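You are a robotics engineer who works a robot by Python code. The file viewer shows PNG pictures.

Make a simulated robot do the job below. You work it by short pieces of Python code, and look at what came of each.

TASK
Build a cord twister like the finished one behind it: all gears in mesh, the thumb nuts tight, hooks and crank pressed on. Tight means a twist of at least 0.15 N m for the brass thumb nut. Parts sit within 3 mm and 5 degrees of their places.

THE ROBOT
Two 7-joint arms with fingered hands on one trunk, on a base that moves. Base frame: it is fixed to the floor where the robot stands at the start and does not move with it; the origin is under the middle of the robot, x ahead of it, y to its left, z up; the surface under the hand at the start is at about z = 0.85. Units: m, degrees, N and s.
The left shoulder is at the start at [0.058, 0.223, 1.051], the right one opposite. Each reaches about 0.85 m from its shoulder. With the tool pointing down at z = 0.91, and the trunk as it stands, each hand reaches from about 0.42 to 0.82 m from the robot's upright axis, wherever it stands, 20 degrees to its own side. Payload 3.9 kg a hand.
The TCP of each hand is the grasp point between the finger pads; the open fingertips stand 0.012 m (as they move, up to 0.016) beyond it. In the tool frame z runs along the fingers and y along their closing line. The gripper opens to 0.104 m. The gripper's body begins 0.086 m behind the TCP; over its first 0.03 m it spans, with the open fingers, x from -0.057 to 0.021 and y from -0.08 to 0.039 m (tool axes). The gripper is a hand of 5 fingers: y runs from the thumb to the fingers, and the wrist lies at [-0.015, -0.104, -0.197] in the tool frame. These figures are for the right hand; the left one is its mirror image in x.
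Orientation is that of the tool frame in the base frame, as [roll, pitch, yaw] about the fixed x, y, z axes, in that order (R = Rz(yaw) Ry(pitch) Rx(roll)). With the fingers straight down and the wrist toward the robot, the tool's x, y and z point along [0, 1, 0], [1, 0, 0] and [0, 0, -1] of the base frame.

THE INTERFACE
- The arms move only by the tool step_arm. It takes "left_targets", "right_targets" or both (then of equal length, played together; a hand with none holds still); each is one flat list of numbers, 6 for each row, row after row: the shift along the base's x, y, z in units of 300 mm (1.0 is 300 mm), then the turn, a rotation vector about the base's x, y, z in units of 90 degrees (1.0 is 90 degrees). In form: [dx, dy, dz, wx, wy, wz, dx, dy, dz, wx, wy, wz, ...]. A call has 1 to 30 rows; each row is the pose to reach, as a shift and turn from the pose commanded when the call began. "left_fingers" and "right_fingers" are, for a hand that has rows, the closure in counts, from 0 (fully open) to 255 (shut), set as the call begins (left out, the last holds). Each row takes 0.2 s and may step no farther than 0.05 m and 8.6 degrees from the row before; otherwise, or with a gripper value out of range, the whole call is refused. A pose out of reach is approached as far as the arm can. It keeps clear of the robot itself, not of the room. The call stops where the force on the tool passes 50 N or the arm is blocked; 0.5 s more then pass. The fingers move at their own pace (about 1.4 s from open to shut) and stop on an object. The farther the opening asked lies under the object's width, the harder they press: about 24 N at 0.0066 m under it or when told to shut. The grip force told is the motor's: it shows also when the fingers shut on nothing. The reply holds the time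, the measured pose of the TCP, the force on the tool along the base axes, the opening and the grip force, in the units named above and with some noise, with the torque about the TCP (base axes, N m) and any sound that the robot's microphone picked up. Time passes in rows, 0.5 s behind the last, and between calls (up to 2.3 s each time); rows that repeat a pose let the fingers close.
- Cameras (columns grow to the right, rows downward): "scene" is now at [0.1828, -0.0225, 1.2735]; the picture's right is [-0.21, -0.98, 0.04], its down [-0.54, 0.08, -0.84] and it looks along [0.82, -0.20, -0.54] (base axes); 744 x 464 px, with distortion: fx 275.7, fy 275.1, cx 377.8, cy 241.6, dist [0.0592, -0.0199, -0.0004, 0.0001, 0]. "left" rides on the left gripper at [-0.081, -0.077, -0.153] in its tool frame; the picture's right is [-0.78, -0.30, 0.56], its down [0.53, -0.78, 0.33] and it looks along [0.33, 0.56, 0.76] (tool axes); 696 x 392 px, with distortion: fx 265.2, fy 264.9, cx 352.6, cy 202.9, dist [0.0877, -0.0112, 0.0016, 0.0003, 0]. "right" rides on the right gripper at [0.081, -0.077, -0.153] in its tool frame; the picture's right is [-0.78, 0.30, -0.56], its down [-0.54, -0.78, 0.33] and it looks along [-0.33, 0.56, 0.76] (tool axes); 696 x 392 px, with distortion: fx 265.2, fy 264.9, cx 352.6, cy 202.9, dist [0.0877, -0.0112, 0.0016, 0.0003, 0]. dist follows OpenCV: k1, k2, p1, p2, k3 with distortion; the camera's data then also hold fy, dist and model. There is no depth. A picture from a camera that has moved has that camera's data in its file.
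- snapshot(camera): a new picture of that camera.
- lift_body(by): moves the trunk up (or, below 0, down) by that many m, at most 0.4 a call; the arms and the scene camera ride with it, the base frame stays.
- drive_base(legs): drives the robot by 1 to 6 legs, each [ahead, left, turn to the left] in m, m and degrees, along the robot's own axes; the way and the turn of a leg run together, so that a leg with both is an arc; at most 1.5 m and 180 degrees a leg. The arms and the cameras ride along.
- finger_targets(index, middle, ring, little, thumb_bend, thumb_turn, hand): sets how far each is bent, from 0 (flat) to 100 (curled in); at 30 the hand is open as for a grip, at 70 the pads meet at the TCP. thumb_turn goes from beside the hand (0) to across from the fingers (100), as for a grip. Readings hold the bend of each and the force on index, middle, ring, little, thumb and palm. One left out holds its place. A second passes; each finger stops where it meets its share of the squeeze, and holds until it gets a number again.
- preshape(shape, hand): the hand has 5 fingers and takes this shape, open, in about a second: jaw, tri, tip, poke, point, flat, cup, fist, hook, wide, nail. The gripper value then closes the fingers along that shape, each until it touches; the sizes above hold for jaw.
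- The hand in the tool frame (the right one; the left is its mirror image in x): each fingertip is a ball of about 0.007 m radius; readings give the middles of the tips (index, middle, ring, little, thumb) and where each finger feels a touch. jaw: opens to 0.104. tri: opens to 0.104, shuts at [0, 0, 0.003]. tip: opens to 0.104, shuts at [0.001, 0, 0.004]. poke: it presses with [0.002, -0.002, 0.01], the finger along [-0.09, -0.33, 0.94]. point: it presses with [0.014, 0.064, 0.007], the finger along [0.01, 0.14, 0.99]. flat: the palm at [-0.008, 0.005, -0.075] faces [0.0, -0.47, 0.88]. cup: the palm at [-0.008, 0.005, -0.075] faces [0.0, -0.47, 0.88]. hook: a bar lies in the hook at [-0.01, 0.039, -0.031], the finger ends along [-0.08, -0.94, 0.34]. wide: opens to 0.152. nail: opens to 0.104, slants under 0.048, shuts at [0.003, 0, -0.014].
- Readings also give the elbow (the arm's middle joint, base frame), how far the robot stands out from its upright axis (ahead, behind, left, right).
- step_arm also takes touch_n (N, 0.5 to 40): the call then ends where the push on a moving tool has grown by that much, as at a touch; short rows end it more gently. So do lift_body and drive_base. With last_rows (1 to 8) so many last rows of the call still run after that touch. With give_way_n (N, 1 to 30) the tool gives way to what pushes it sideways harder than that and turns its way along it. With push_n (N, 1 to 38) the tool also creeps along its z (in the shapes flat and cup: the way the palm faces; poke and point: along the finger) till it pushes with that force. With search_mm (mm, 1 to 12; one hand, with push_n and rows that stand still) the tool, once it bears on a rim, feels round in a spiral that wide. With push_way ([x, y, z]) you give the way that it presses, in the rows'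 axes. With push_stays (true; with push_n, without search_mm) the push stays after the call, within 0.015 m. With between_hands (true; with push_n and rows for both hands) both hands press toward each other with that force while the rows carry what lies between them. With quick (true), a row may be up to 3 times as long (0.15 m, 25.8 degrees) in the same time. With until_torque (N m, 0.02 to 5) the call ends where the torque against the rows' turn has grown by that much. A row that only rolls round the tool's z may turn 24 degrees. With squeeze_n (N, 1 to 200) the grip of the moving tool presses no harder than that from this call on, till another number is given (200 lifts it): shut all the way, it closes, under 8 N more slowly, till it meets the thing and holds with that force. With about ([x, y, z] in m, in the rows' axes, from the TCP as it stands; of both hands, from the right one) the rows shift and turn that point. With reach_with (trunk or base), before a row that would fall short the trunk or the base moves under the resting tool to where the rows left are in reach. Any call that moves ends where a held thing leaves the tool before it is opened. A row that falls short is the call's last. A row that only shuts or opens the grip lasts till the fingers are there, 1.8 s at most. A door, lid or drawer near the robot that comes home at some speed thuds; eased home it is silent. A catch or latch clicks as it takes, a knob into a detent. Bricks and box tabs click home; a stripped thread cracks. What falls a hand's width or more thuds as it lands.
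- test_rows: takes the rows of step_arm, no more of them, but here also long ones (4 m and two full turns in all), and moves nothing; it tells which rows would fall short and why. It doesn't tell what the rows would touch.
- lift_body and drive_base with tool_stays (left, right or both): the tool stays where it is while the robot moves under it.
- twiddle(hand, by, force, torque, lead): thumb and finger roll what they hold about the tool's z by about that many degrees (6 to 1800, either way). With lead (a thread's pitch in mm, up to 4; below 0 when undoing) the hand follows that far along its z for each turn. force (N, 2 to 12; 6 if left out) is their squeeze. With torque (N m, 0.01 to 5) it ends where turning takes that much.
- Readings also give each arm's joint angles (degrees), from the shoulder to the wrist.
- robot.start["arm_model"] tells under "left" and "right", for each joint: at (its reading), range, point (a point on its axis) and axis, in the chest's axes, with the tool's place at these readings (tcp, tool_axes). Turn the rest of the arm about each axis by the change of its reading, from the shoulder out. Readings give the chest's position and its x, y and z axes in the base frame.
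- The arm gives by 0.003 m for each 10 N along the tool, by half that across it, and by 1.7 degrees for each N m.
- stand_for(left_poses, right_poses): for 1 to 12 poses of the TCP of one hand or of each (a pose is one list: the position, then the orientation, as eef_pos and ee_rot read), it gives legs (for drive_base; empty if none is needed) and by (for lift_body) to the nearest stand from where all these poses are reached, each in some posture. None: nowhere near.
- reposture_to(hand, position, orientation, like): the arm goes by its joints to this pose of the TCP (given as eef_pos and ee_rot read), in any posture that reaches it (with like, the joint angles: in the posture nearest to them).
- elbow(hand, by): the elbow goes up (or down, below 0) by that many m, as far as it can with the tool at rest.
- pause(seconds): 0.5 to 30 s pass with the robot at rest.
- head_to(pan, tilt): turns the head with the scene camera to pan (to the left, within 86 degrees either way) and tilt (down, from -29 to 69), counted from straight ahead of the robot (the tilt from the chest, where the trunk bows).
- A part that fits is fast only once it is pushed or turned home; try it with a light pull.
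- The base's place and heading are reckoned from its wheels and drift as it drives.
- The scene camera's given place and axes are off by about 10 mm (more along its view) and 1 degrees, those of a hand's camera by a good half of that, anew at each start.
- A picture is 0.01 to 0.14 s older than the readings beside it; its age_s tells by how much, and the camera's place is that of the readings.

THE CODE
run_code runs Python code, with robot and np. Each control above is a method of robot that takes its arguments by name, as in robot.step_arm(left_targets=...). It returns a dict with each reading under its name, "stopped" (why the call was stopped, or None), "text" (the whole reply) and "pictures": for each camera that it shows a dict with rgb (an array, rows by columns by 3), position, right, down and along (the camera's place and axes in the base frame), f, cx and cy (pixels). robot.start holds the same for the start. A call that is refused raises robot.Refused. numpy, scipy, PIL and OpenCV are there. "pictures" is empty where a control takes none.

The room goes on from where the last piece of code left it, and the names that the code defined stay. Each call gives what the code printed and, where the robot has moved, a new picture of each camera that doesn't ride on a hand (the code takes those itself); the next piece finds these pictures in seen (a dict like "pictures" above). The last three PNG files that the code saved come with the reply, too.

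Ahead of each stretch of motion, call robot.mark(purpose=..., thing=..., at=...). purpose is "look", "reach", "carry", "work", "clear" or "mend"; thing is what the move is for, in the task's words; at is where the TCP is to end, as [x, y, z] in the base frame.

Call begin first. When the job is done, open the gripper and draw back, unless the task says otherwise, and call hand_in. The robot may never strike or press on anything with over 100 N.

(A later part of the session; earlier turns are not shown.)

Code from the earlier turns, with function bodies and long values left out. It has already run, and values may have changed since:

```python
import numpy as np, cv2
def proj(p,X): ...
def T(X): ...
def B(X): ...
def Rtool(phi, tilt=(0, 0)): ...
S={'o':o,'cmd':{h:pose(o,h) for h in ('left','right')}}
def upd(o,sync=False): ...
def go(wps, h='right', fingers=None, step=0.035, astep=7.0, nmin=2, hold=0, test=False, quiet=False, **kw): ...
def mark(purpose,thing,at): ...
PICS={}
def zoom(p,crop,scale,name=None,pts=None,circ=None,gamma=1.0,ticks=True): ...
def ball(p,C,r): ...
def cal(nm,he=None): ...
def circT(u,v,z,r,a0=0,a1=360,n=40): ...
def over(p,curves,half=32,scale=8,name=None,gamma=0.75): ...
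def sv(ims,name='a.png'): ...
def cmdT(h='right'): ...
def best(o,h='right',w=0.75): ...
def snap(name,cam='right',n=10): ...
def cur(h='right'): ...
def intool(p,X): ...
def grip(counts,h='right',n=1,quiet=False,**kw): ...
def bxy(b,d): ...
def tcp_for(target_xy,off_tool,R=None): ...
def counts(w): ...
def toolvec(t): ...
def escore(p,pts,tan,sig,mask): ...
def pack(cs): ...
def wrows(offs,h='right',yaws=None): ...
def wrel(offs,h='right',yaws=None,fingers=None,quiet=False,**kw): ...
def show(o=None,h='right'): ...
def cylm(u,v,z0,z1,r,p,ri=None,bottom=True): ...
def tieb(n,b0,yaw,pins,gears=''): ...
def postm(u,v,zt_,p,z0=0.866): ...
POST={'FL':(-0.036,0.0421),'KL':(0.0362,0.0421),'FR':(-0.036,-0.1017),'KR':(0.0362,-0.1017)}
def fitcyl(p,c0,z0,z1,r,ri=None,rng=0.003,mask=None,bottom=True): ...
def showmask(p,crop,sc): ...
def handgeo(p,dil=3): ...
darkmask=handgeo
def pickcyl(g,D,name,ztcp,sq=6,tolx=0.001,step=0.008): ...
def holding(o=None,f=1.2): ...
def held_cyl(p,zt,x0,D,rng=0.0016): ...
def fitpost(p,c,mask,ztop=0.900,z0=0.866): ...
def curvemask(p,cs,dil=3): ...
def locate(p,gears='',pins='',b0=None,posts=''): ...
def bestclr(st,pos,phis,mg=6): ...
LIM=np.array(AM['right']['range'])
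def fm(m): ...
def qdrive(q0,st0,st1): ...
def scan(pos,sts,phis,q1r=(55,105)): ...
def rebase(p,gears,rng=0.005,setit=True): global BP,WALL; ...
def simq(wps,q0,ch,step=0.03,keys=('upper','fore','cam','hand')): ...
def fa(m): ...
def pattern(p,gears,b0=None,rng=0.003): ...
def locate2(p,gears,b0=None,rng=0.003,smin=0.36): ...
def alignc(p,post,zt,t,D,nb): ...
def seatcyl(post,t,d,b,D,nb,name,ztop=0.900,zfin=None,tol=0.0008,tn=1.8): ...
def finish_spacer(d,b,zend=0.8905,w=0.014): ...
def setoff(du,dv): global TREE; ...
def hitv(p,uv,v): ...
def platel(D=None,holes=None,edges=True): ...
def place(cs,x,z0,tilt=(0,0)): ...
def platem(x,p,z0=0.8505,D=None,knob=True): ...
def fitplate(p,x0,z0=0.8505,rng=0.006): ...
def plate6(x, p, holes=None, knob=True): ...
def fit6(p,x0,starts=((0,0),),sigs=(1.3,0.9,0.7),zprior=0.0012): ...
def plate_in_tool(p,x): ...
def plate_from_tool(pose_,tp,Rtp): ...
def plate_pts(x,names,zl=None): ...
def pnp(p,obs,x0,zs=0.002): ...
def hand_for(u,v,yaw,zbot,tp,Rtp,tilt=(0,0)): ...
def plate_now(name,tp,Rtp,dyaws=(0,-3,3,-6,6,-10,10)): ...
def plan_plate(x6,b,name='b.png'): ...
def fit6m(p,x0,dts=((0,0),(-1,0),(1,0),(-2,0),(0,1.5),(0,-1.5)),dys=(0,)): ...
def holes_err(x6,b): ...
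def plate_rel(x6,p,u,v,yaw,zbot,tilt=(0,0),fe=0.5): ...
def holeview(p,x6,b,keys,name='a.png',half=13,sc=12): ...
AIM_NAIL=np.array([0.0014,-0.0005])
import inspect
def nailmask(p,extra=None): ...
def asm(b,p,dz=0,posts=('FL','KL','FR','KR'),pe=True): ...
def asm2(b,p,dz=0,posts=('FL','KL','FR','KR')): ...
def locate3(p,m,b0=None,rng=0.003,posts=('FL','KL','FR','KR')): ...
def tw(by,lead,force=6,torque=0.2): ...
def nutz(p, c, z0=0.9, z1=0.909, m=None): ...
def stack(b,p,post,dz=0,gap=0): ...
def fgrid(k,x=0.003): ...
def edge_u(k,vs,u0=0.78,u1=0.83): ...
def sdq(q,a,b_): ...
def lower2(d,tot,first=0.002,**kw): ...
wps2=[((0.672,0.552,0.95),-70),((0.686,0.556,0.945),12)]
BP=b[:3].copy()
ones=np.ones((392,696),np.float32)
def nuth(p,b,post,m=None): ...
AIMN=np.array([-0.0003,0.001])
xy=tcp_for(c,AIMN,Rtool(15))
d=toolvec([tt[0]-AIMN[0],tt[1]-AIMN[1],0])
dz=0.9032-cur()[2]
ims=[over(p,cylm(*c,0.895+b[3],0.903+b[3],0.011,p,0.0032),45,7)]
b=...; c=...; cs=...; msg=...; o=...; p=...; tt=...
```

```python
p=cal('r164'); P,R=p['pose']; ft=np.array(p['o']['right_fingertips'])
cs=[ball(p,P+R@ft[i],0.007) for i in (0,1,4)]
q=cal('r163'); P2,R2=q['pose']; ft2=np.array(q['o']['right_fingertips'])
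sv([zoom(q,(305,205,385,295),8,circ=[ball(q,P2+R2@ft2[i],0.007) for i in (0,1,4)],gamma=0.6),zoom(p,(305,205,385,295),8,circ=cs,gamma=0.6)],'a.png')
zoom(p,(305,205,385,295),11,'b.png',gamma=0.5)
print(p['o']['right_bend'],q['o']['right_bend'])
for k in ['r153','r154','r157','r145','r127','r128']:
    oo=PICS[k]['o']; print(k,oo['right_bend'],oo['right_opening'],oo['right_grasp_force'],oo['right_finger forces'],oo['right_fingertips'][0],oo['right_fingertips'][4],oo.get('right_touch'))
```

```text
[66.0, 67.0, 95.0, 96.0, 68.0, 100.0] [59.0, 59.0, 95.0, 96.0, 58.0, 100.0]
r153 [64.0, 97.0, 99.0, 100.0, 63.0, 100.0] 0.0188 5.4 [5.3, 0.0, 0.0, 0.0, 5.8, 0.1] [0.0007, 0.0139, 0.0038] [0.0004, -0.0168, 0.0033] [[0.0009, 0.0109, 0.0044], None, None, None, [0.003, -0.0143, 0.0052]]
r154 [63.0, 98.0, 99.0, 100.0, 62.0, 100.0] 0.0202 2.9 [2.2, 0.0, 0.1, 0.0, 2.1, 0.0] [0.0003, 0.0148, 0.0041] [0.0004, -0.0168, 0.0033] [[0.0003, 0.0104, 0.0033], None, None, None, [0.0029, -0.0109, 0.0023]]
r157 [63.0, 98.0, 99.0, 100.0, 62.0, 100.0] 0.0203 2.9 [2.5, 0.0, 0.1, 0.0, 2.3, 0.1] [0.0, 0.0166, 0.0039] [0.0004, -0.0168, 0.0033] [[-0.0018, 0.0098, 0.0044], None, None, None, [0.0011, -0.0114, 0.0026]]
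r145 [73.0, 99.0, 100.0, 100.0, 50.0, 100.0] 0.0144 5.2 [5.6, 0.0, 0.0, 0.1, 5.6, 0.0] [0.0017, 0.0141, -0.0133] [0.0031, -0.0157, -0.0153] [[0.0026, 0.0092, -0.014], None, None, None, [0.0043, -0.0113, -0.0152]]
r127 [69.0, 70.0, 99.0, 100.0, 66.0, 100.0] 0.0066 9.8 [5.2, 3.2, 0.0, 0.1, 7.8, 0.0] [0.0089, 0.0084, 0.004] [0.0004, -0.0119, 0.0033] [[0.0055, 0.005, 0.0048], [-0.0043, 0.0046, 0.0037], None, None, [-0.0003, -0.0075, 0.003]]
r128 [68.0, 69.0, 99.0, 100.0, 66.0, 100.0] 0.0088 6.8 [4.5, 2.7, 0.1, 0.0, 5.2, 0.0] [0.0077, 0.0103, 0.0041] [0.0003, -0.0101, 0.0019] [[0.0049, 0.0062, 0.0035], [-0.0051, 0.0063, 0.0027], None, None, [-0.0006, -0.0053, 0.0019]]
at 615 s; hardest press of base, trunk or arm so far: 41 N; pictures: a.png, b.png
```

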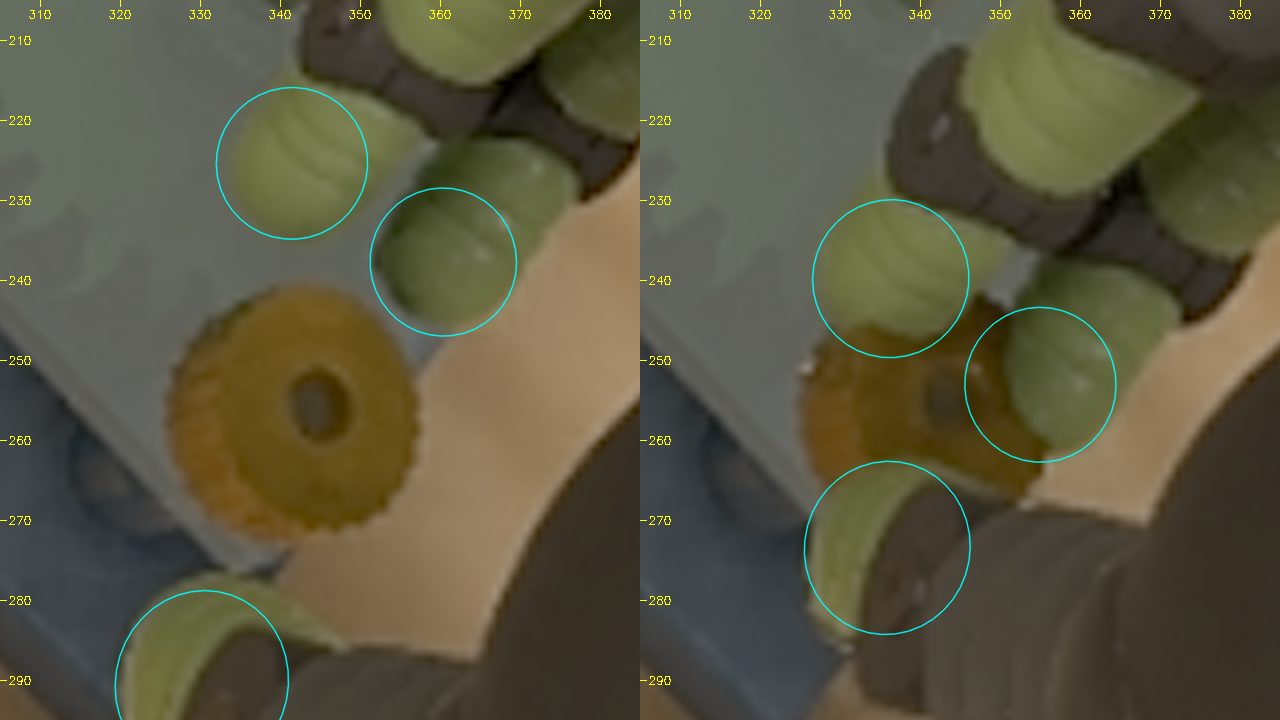

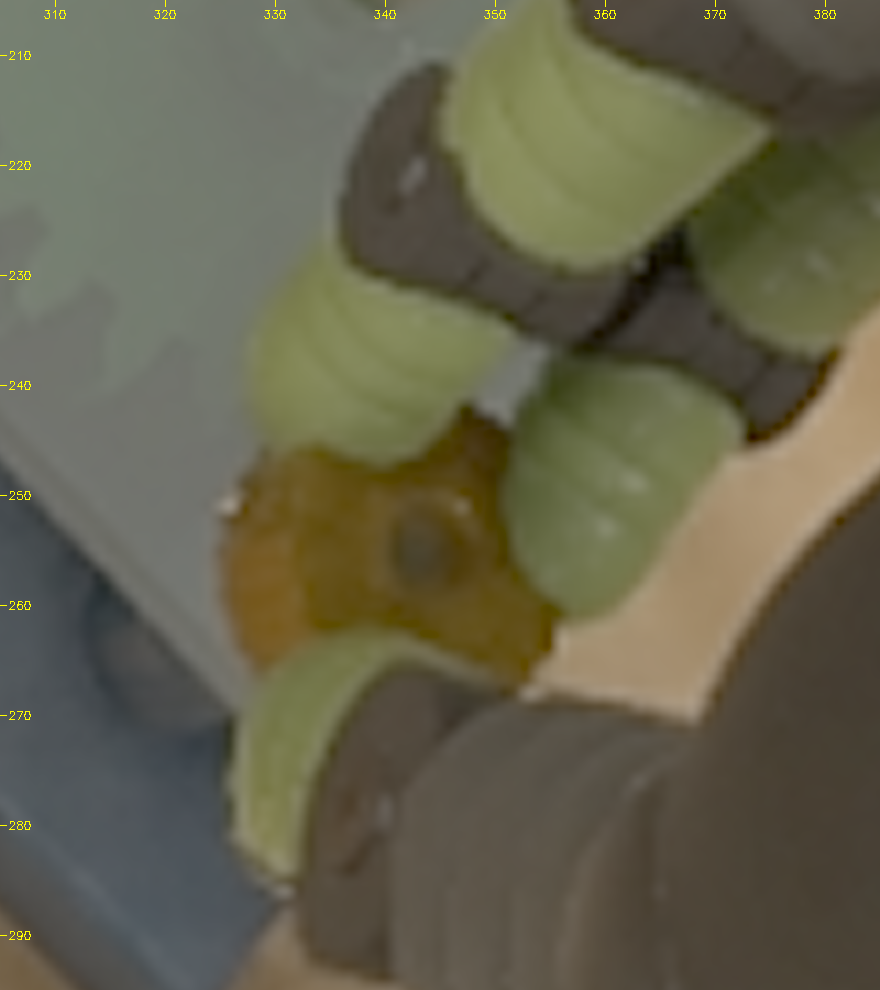

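```python
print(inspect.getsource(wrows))
def meanM(n=12):
    r=[robot.snapshot(camera='left') for _ in range(n)]
    return T(np.mean([x['right_wrist_force'] for x in r],0)).round(2),T(np.mean([x['right_moment'] for x in r],0)).round(3),np.std([x['right_moment'][2] for x in r]).round(3)
print(meanM())
mark('work','thumb nut',cur())
o=wrel([(0,0,0)]*12,yaws=[-2.0*(i+1) for i in range(12)],until_torque=0.2)
print(o['text'][-400:]); print(meanM(),np.array(o['right_fingertips'])[[0,1,4]],o.get('right_touch'),o['right_grasp_force'])
p=snap('r165'); b,cs,msg=locate2(p,['F','C','R','L'],smin=0.22); c=bxy(b,POST['FR']); tt=intool(p,(*c,0.9)); print(b,msg,tt)
over(p,cylm(*c,0.895+b[3],0.903+b[3],0.011,p,0.0032),45,9,'a.png');
```

```text
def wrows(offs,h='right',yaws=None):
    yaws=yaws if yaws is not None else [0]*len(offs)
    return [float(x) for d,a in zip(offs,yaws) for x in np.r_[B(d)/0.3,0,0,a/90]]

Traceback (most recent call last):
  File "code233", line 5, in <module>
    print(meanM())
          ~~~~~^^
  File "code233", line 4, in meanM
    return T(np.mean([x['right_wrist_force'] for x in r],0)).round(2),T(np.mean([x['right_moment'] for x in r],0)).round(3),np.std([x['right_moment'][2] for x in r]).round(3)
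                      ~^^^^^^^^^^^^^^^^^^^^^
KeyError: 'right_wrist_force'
at 615 s; hardest press of base, trunk or arm so far: 41 N; pictures: none, as the robot has not moved
```

```python
mark('work','thumb nut',cur())
o=wrel([(0,0,0)]*12,yaws=[-2.0*(i+1) for i in range(12)],until_torque=0.2)
print(o['stopped']); print(np.array(o['right_fingertips'])[[0,1,4]],o.get('right_touch'),o['right_grasp_force'])
p=snap('r165'); b,cs,msg=locate2(p,['F','C','R','L'],smin=0.22); c=bxy(b,POST['FR']); tt=intool(p,(*c,0.9)); print(b,msg,tt)
over(p,cylm(*c,0.895+b[3],0.903+b[3],0.011,p,0.0032),45,9,'a.png');
```

```text
pos [0.6792 0.5579 0.9071] read [ 1.1  1.9 -1.5] cmd [ 7.3 -1.8 -4.2] phi -8.4 z [-0.011 -0.003] F [-6.2 -0.5 14. ] M [-0.02  0.29  0.09] open 0.0014 ff [14.5, 36.4, 0.1, 0.0, 61.1, 0.1]
  q [64, 82, -91, 102, -136, 76, -67] clr 0.044 fore elb [0.563 0.286 1.238] t 617.8
None
[[ 0.0112  0.0103  0.0054]
 [-0.0101  0.0113  0.0057]
 [-0.0058 -0.0004 -0.0011]] [[0.0078, 0.0135, 0.012], [-0.0073, 0.0149, 0.0101], None, None, [-0.0054, -0.001, 0.0064]] 13.9
[ 0.72740787  0.65526234 -2.80410509 -0.00089756]  F0.47 C0.43 R0.34 L0.35 res 0.05 [-0.00133837  0.00759284  0.00699171]
at 618 s; hardest press of base, trunk or arm so far: 41 N; pictures: scene, a.png
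```

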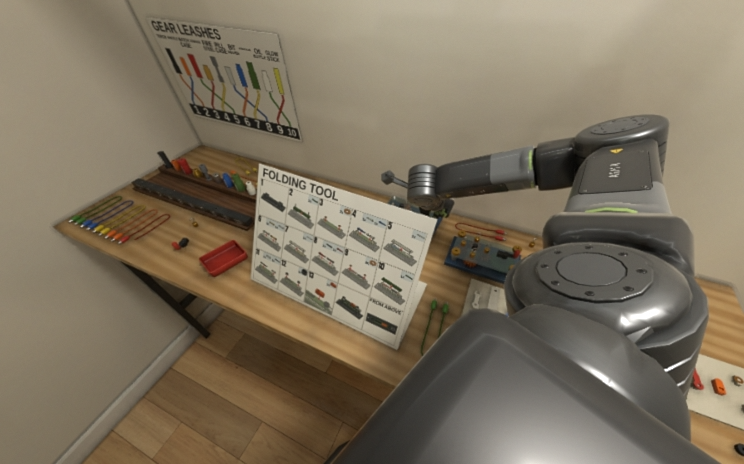

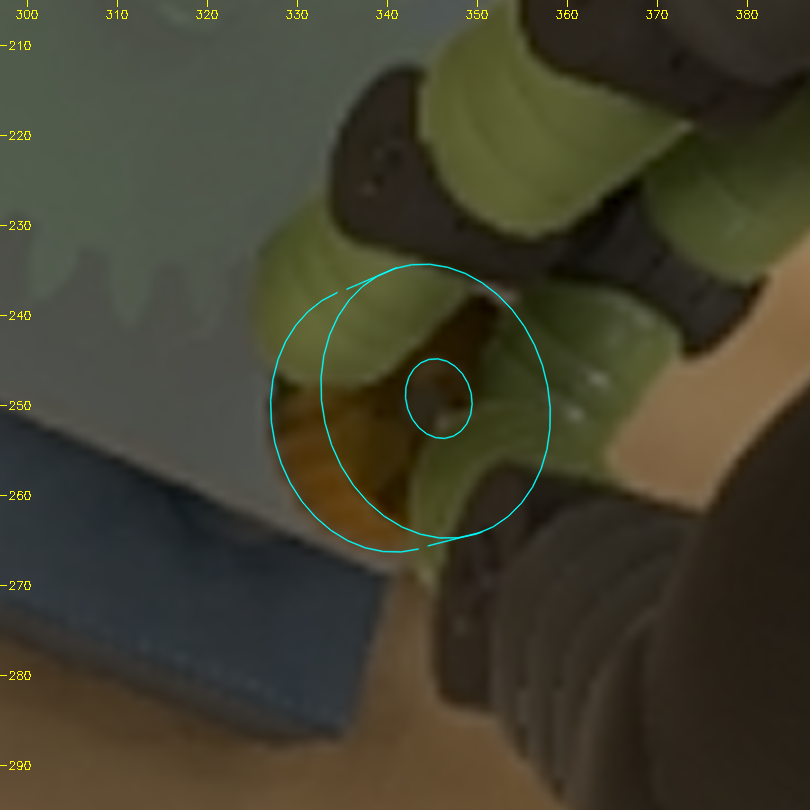

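```python
mark('mend','thumb nut',cmdT())
o=wrel([(0,0,0.001),(0,0,0.002),(0,0,0.002),(0,0,0.001)],fingers=counts(0.030),squeeze_n=6)
print(np.array(o['right_fingertips'])[[0,1,4]],o.get('right_touch'),o['right_grasp_force'])
p=snap('r166'); b,cs,msg=locate2(p,['F','C','R','L'],smin=0.22); c=bxy(b,POST['FR']); tt=intool(p,(*c,0.9)); print(b,msg,tt,nuth(p,b,'FR',darkmask(p)))
sv([over(p,cylm(*c,0.895+b[3],0.903+b[3],0.011,p,0.0032),40,8),zoom(p,(300,215,380,295),8,gamma=0.6)])
```

```text
pos [0.6842 0.5585 0.9026] read [ 0.8 -0.   0.9] cmd [ 2.4 -2.4  1.3] phi -8.6 z [-0.004 -0.006] F [-0.3  0.1  0.8] M [-0.03 -0.03  0.  ] open 0.0321 ff [0.1, 0.0, 0.0, 0.1, 0.0, 0.1]
  q [64, 82, -91, 101, -137, 76, -67] clr 0.045 fing elb [0.567 0.289 1.234] t 619.1
[[ 0.0083  0.0223  0.004 ]
 [-0.009   0.0214  0.0034]
 [ 0.0006 -0.0247  0.003 ]] None 0.0
[ 0.7273139   0.65630724 -2.71907236 -0.00117696]  F0.46 C0.43 R0.34 L0.35 res 0.07 [-0.00165773  0.00265511  0.00257166] (0.55, 0.9032)
at 619 s; hardest press of base, trunk or arm so far: 41 N; pictures: scene, a.png
```

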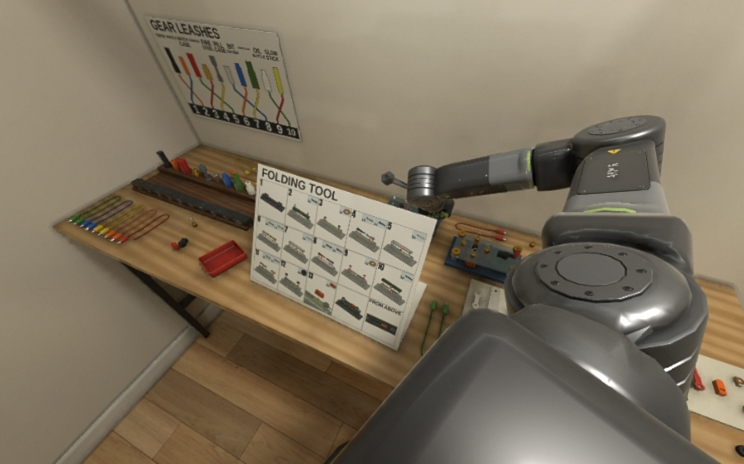

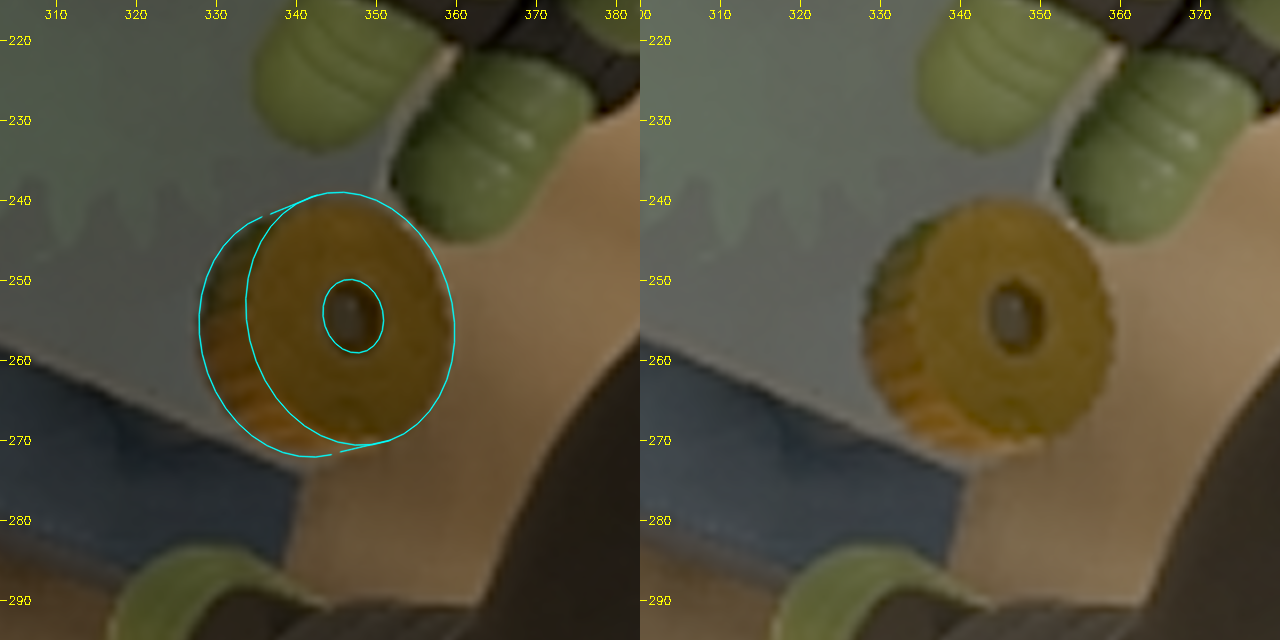

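```python
d=toolvec([tt[0]-AIMN[0],tt[1]-AIMN[1],0]); e=cmdT()-cur(); print(d,e)
dd=d-0.5*e; dd[2]=0.9020-cur()[2]-e[2]*0.5
mark('reach','thumb nut',cur()+dd)
o=wrel([dd*0.5,dd,dd],yaws=[6,12,14],quiet=False)
p=snap('r167'); b,cs,msg=locate2(p,['F','C','R','L'],smin=0.22); c=bxy(b,POST['FR']); tt=intool(p,(*c,0.9)); print(b,msg,tt)
if np.hypot(*(tt[:2]-AIMN))<0.0018:
    o=grip(counts(0.012),squeeze_n=6,n=1); print(counts(0.012),np.array(o['right_fingertips'])[[0,1,4]],o.get('right_touch'),o['right_grasp_force'])
    p=snap('r168'); b,cs,msg=locate2(p,['F','C','R','L'],smin=0.22); c=bxy(b,POST['FR']); tt=intool(p,(*c,0.9)); print(b,msg,tt)
sv([over(p,cylm(*c,0.895+b[3],0.903+b[3],0.011,p,0.0032),40,8),zoom(p,(300,215,380,295),8,gamma=0.6)])
```

```text
[ 0.00143212 -0.00159117  0.00000505] [ 0.00236478 -0.0024129   0.00127686]
pos [0.6856 0.5561 0.9024] read [0.1 0.4 0.7] cmd [ 1.2 -0.4  0.3] phi 5.0 z [ 0.001 -0.003] F [-0.1 -0.1  2.5] M [ 0.   -0.05  0.03] open 0.0313 ff [0.1, 0.1, 0.0, 0.1, 0.0, 0.0]
  q [62, 86, -92, 104, -141, 65, -76] clr 0.047 fing elb [0.563 0.267 1.244] t 620.3
[ 0.72808261  0.6547399  -2.80593502 -0.00129597]  F0.50 C0.42 R0.32 L0.34 res 0.05 [-0.00127329  0.00144355  0.00235965]
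pos [0.6848 0.5572 0.9015] read [ 0.8 -0.2  0.3] cmd [ 2.  -1.5  1.1] phi 5.1 z [ 0.    -0.004] F [-1.7  0.7  0.2] M [0.   0.03 0.04] open 0.0155 ff [0.2, 0.2, 0.0, 0.0, 1.3, 0.0]
  q [62, 86, -92, 104, -141, 66, -76] clr 0.048 fing elb [0.563 0.268 1.243] t 621.6
226 [[ 0.0076  0.0116  0.0033]
 [-0.0091  0.0127  0.0025]
 [ 0.0011 -0.0135  0.0014]] [None, None, None, None, [0.0001, -0.0091, 0.0011]] 3.1
[ 0.7278097   0.65558933 -2.73592632 -0.00184358]  F0.51 C0.42 R0.31 L0.33 res 0.08 [-0.00168191  0.00209027  0.00153842]
at 622 s; hardest press of base, trunk or arm so far: 41 N; pictures: scene, a.png
```

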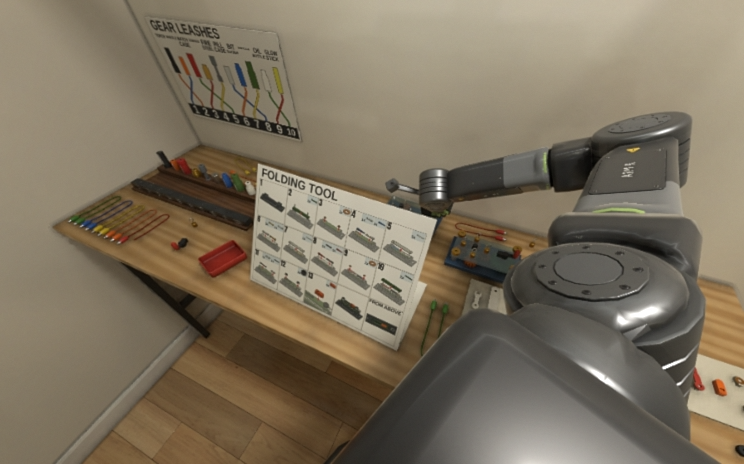

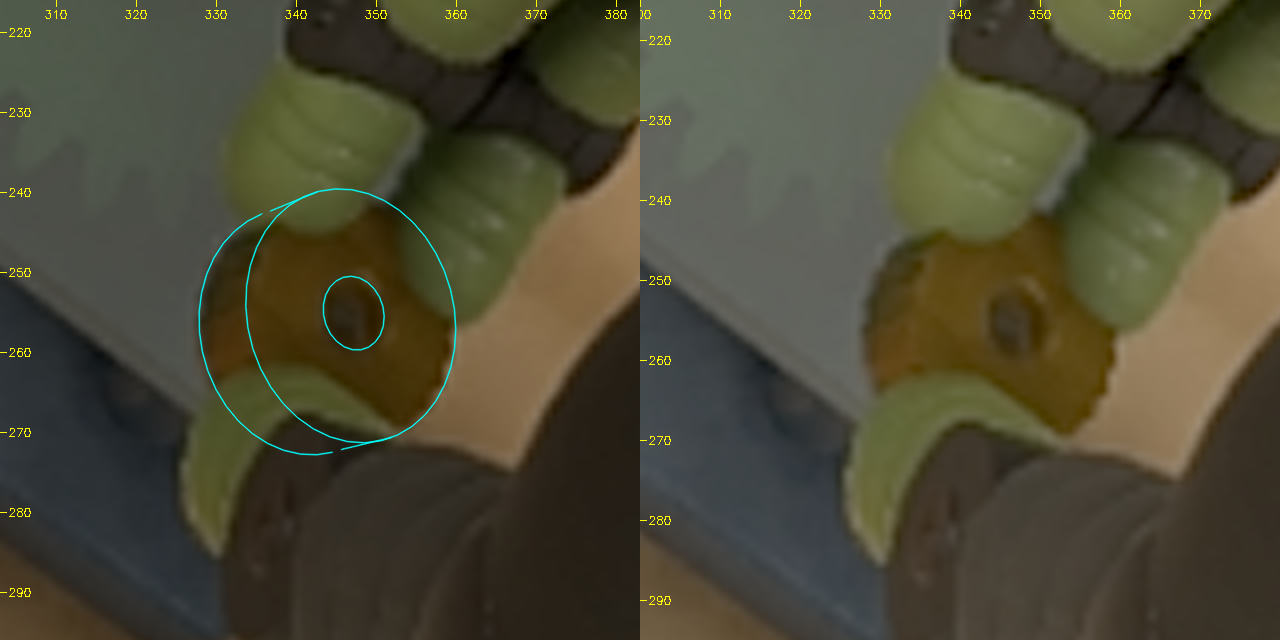

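```python
def rep(o,name,post='FR',gears=('F','C','R','L')):
    global b,c,tt,p
    print('tips',(np.array(o['right_fingertips'])[[0,1,4]]*1e3).round(1).tolist(),'touch',[None if x is None else (np.array(x)*1e3).round(1).tolist() for x in (o.get('right_touch') or [])],'grasp',o['right_grasp_force'])
    p=snap(name); b,cs,msg=locate2(p,list(gears),smin=0.22); c=bxy(b,POST[post]); tt=intool(p,(*c,0.9028+b[3])); print(b.round(4),msg,'nut top in tool',(tt*1e3).round(1))
    sv([over(p,cylm(*c,0.895+b[3],0.903+b[3],0.011,p,0.0032),40,8),zoom(p,(300,215,380,295),8,gamma=0.6)])
mark('work','thumb nut',cur())
o=wrel([(0,0,0)]*9,yaws=[0,0,-2,-4,-6,-8,-10,-12,-14],fingers=counts(0.0085),squeeze_n=8,until_torque=0.2); print(o['stopped'])
rep(o,'r169')
```

```text
pos [0.6853 0.5578 0.9019] read [1.  0.5 0.4] cmd [ 1.5 -2.1  0.7] phi -8.8 z [-0.    -0.003] F [0.6 2.2 1.2] M [-0.08  0.05 -0.02] open 0.0103 ff [0.7, 1.4, 0.0, 0.0, 1.7, 0.0]
  q [63, 82, -90, 101, -138, 76, -66] clr 0.044 fing elb [0.566 0.288 1.234] t 624.0
None
tips [[9.2, 10.2, 2.4], [-8.7, 10.9, 3.8], [1.3, -11.2, 1.9]] touch [[6.6, 7.7, 3.4], [-8.0, 9.1, 4.3], None, None, [0.1, -9.1, 1.5]] grasp 7.6
[ 0.7272  0.6552 -2.6778 -0.0017]  F0.46 C0.42 R0.33 L0.34 res 0.07 nut top in tool [-2.3  1.6  0.8]
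at 624 s; hardest press of base, trunk or arm so far: 41 N; pictures: scene, a.png
```

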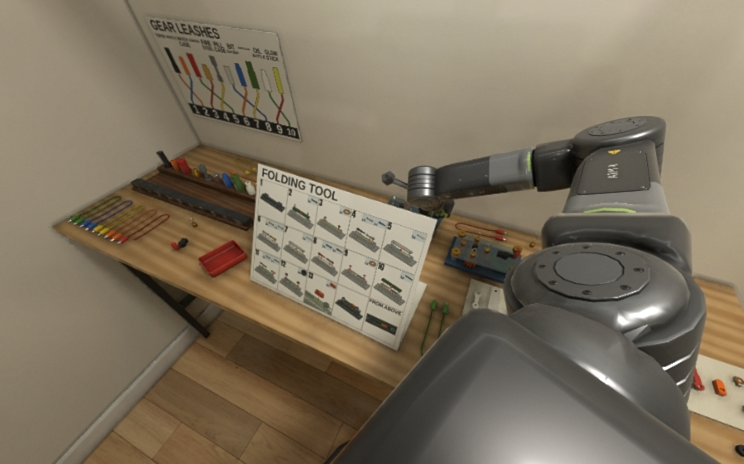

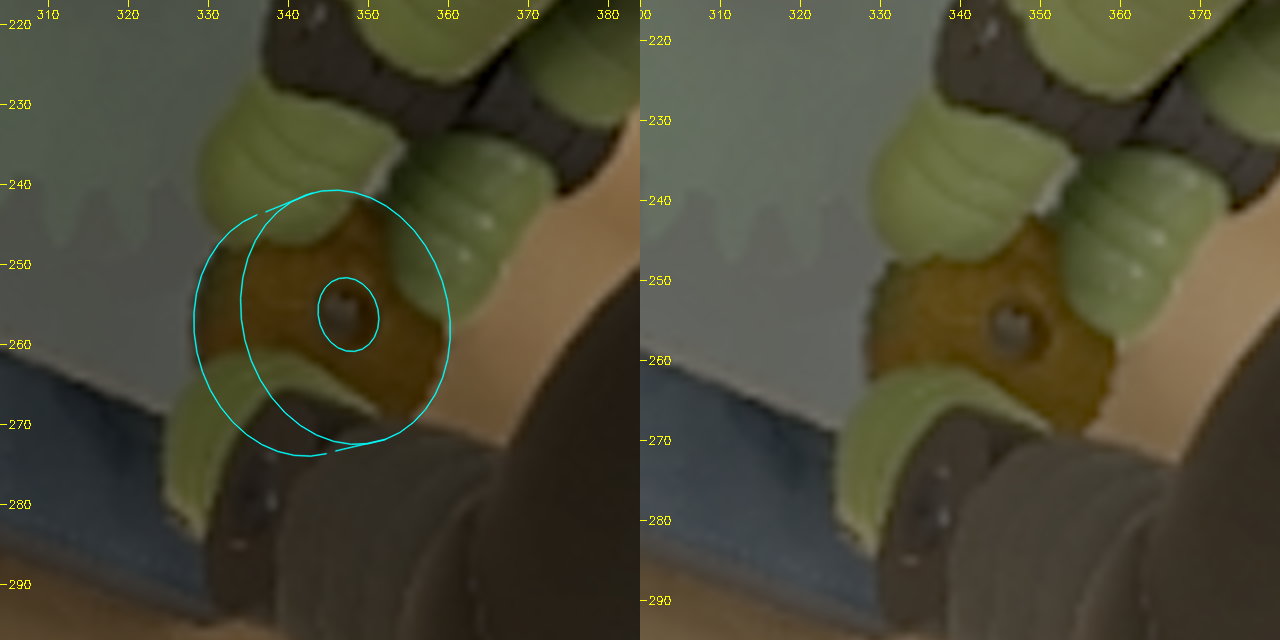

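```python
BP=b[:3].copy(); DZ=b[3]; print(AIM_NAIL)
c=bxy(BP,POST['FR']); AIMK=np.array([0.002,-0.0006])
mark('mend','thumb nut',[*c,0.92])
o=wrel([(0,0,0),(0,0,0.001),(0,0,0.009),(0,0,0.018)],yaws=[0,0,5,12],fingers=counts(0.030),squeeze_n=6)
o=upd(robot.preshape(shape='nail',hand='right')); S['cmd']['right']=best(o,'right',0.5)
xy=tcp_for(c,AIMK,Rtool(5)); mark('reach','thumb nut',[*xy,0.885])
o=go([((*xy,0.917),5),((*xy,0.9),5)],fingers=counts(0.032),step=0.004)
rep(o,'r170')
```

```text
[ 0.0014 -0.0005]
pos [0.6848 0.5579 0.9213] read [ 1.2 -0.2  0. ] cmd [ 2.  -2.3 -0.7] phi 3.1 z [ 0.    -0.007] F [ 0.4 -0.5  0.5] M [-0.03  0.03  0.  ] open 0.032 ff [0.0, 0.0, 0.0, 0.0, 0.1, 0.1]
  q [63, 86, -89, 105, -139, 69, -77] clr 0.05 fore elb [0.563 0.264 1.246] t 626.1
pos [0.688  0.5525 0.8973] read [ 1.6 -0.6 -0.4] cmd [-0.7  0.8  2.7] phi 5.2 z [-0.002  0.008] F [0.2 0.3 0.6] M [-0.01  0.01  0.  ] open 0.0314 ff [0.0, 0.1, 0.1, 0.0, 0.0, 0.0]
  q [60, 86, -91, 103, -142, 64, -76] clr 0.042 fing elb [0.562 0.264 1.244] t 629.1
tips [[2.4, 22.7, -14.5], [-8.9, -4.1, -46.8], [2.6, -23.9, -15.0]] touch [] grasp 0.1
[ 0.7282  0.6559 -2.7001 -0.0014]  F0.49 C0.42 R0.33 L0.34 res 0.06 nut top in tool [ 3.5 -0.2 -4.1]
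at 629 s; hardest press of base, trunk or arm so far: 41 N; pictures: scene, a.png
```

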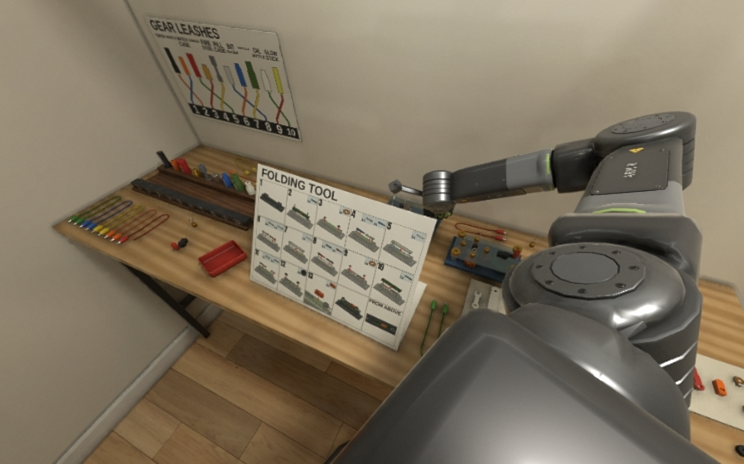

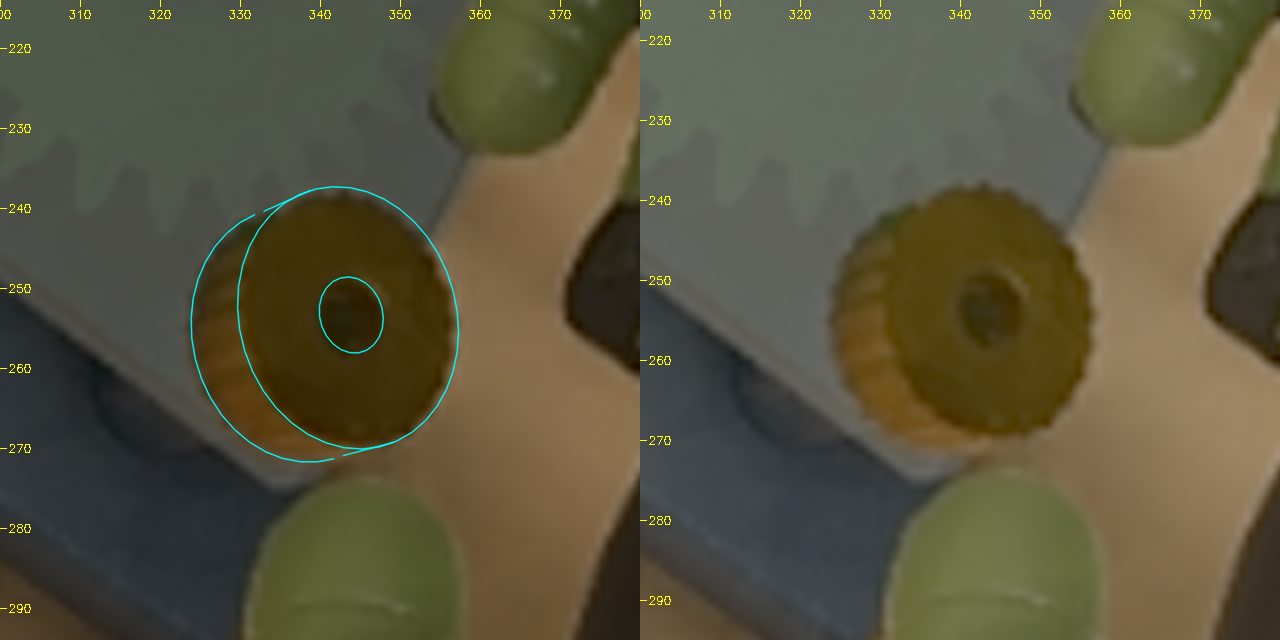

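```python
S['cmd']['right']=best(S['o'],'right',0.5)
d=toolvec([tt[0]-0.0022,tt[1]+0.0006,0]); dz=-0.0133
o=wrel([(d[0]*0.8,d[1]*0.8,-0.003),(d[0],d[1],-0.007),(d[0],d[1],dz+0.003),(d[0],d[1],dz+0.001),(d[0],d[1],dz)],touch_n=2.5)
rep(o,'r171')
if np.hypot(tt[0]-0.0022,tt[1]+0.0006)<0.0016:
    o=grip(255,squeeze_n=6); rep(o,'r172')
```

```text
pos [0.6869 0.5544 0.8857] read [ 0.3 -0.5  0.4] cmd [ 1.8 -0.7 -1.8] phi 5.3 z [-0.003  0.007] F [-0.6 -0.1  0.3] M [ 0.01 -0.02 -0.01] open 0.0313 ff [0.1, 0.1, 0.1, 0.0, 0.0, 0.1]
  q [59, 85, -91, 102, -143, 62, -74] clr 0.04 fing elb [0.563 0.27  1.239] t 630.4
tips [[2.4, 22.7, -14.5], [-8.9, -4.1, -46.8], [1.5, -23.2, -15.3]] touch [] grasp 0.0
[ 0.7275  0.656  -2.725  -0.0018]  F0.50 C0.41 R0.33 L0.34 res 0.08 nut top in tool [  1.8  -0.1 -15.3]
pos [0.6878 0.5542 0.8868] read [-0.1 -0.6 -0.2] cmd [ 0.9 -0.6 -2.9] phi 5.3 z [-0.     0.009] F [-0.  -1.2  0.3] M [ 0.02 -0.01  0.  ] open 0.0146 ff [6.2, 0.0, 0.0, 0.0, 5.6, 0.1]
  q [59, 85, -91, 102, -143, 62, -74] clr 0.041 fing elb [0.563 0.269 1.24 ] t 631.9
tips [[2.6, 13.9, -13.0], [-9.4, -4.6, -51.5], [2.7, -16.5, -15.6]] touch [[0.7, 9.1, -9.9], None, None, None, [2.4, -11.1, -14.9]] grasp 5.9
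[ 0.7281  0.656  -2.7258 -0.0011]  F0.51 C0.41 R0.33 L0.34 res 0.05 nut top in tool [  2.   -0.4 -14.9]
at 632 s; hardest press of base, trunk or arm so far: 41 N; pictures: scene, a.png
```

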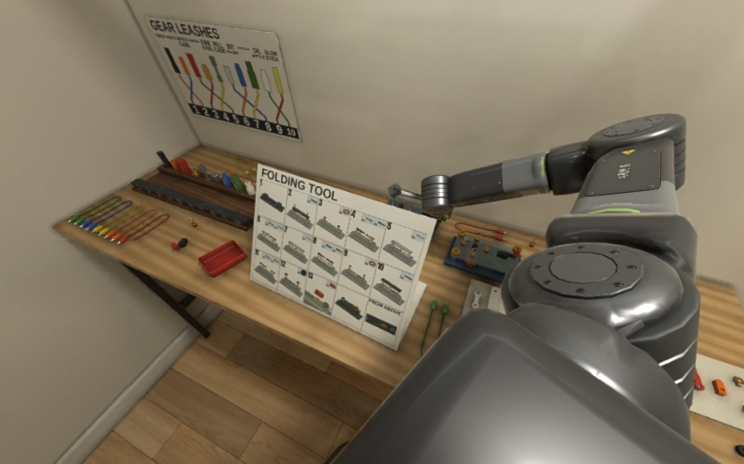

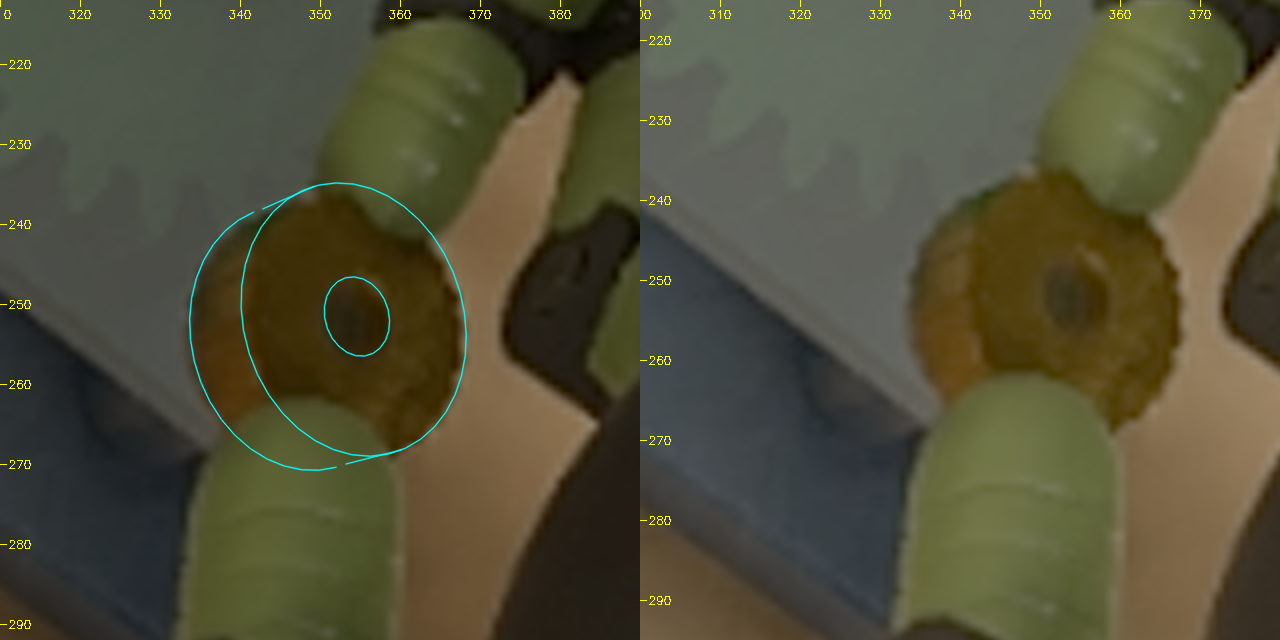

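```python
o=wrel([(0,0,0),(0,0,-0.001),(-0.0003,0.0003,-0.0018),(-0.0003,0.0003,-0.0018)],fingers=counts(0.023),squeeze_n=6,touch_n=4)
rep(o,'r173')
o=grip(255,squeeze_n=6); rep(o,'r174')
```

```text
pos [0.6876 0.5541 0.8847] read [ 0.1 -1.5  0.3] cmd [ 0.9 -0.1 -2.6] phi 5.3 z [-0.002  0.008] F [-0.2 -0.4  0.7] M [-0.01  0.01  0.02] open 0.0229 ff [0.0, 0.1, 0.0, 0.0, 0.0, 0.1]
  q [59, 85, -91, 102, -143, 62, -74] clr 0.04 fing elb [0.564 0.27  1.239] t 633.5
tips [[2.8, 18.4, -12.9], [-9.0, -4.2, -46.9], [3.1, -19.7, -15.0]] touch [] grasp 0.0
[ 0.7275  0.6561 -2.7177 -0.0013]  F0.51 C0.42 R0.34 L0.34 res 0.06 nut top in tool [  2.3  -0.7 -16.8]
pos [0.6877 0.5534 0.8849] read [-0.2 -0.7  0.6] cmd [ 0.8  0.5 -2.9] phi 5.2 z [-0.001  0.007] F [ 1.9  1.  -0.2] M [-0.01  0.04  0.01] open 0.0099 ff [6.5, 0.0, 0.0, 0.1, 3.9, 0.0]
  q [59, 85, -91, 102, -143, 62, -74] clr 0.039 fing elb [0.564 0.27  1.239] t 634.7
tips [[3.6, 11.0, -13.0], [-8.3, -2.7, -49.2], [2.9, -15.4, -14.5]] touch [[2.8, 7.6, -9.8], None, None, None, [0.3, -10.9, -8.9]] grasp 5.8
[ 0.7269  0.6551 -2.7004 -0.0018]  F0.51 C0.41 R0.33 L0.34 res 0.07 nut top in tool [  2.   -1.3 -16. ]
at 635 s; hardest press of base, trunk or arm so far: 41 N; pictures: scene, a.png
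```

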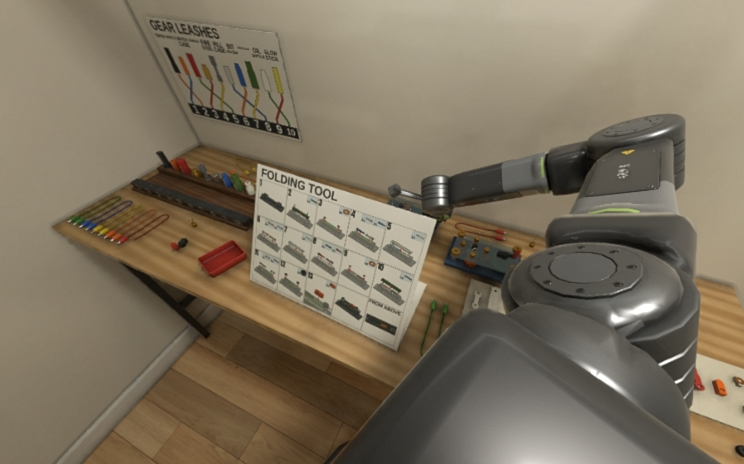

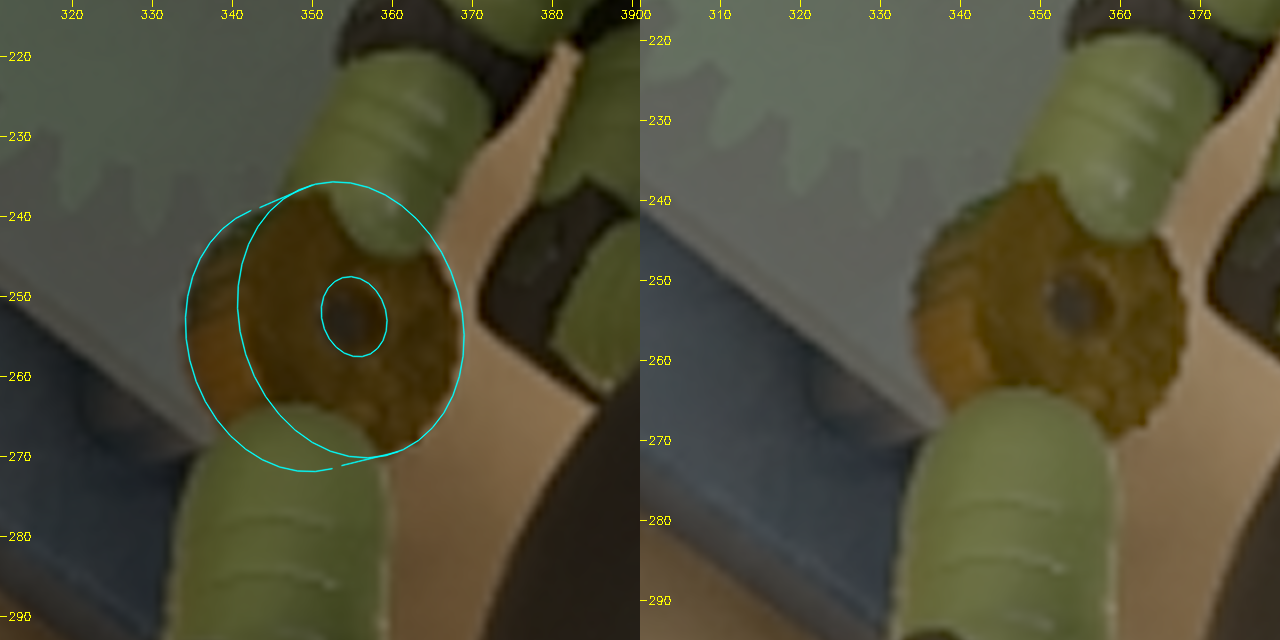

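```python
mark('work','thumb nut',cur())
o=wrel([(0,0,0)]*12,yaws=[0,0]+[-2.0*(i+1) for i in range(10)],fingers=counts(0.005),squeeze_n=12,until_torque=0.2); print(o['stopped'])
rep(o,'r175')
```

```text
pos [0.6878 0.5544 0.8844] read [ 0.5  0.6 -0.4] cmd [ 0.7 -0.4 -2.3] phi -14.7 z [0.009 0.006] F [-5.9  1.1 12.7] M [ 0.29 -0.01  0.2 ] open 0.0068 ff [0.0, 0.0, 0.1, 0.0, 0.1, 0.1]
  q [60, 79, -89, 98, -138, 77, -61] clr 0.033 fing elb [0.567 0.298 1.224] t 637.6
None
tips [[3.9, 8.5, -13.0], [-8.0, -2.7, -59.1], [2.2, -14.0, -15.4]] touch [] grasp 8.0
[ 0.7279  0.6557 -2.7036 -0.0012]  F0.46 C0.42 R0.36 L0.34 res 0.06 nut top in tool [  1.3  -0.9 -17.2]
at 638 s; hardest press of base, trunk or arm so far: 41 N; pictures: scene, a.png
```

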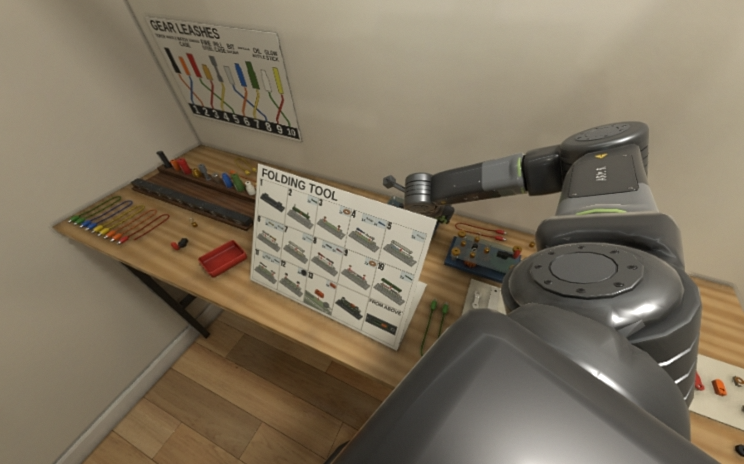

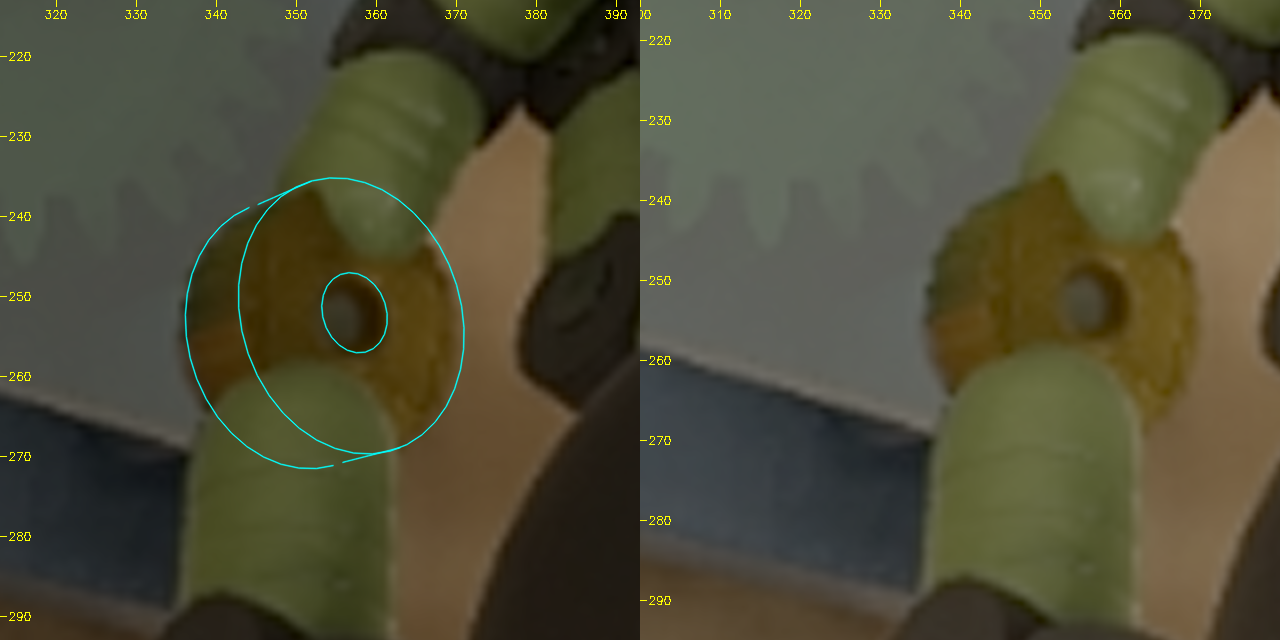

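```python
o=upd(robot.pause(seconds=0.7)); show(o); print('\n'.join(l for l in o['text'].split('\n') if not l.startswith('left')))
```

```text
pos [0.6871 0.5539 0.8847] read [-0.  -0.7 -1.9] cmd [ 1.3  0.1 -2.6] phi -14.7 z [0.006 0.005] F [-1.6  0.   3.4] M [0.07 0.14 0.01] open 0.008 ff [0.0, 0.0, 0.1, 0.1, 0.0, 0.1]
  q [60, 79, -89, 98, -137, 77, -61] clr 0.034 fing elb [0.567 0.299 1.226] t 638.5
t: 638.5
right_eef_pos: [0.882, -0.0118, 0.8828]
right_ee_rot: [179.7, -0.2, 35.7]
right_wrist_force: [-1.2, 1.0, 3.4]
right_mean force: [-0.35, 0.89, 3.85]
right_moment: [0.14, 0.06, 0.01]
right_opening: 0.008
right_grasp_force: 11.4
right_shape: nail
right_bend: [75.0, 100.0, 100.0, 100.0, 50.0, 100.0]
right_finger forces: [0.0, 0.0, 0.1, 0.1, 0.0, 0.1]
right_fingertips: [[0.0042, 0.0098, -0.0135], [-0.008, -0.0027, -0.0591], [-0.0243, -0.0045, -0.0663], [-0.0379, -0.007, -0.07], [0.0036, -0.0128, -0.0165]]
right_joint angles: [59.6, 79.3, -89.1, 98.1, -137.4, 76.8, -60.6]
right_elbow: [0.6278, -0.1286, 1.2271]
trunk travel left (down, up): [-0.38, 0.012]
robot x, y, heading: [0.2843, 0.296, 30.3]
stands out: [0.547, 0.31, 0.505, 0.619]
chest position: [0.2618, 0.2827, 1.2662]
chest axes: [[0.8644, 0.5028, -0.0014], [-0.5028, 0.8644, 0.0005], [0.0015, 0.0003, 1.0]]
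head pan, tilt: [-45.0, 48.0]
hardest press of base, trunk or arm so far: 41 N
stops so far: 1
at 639 s; hardest press of base, trunk or arm so far: 41 N; pictures: scene
```

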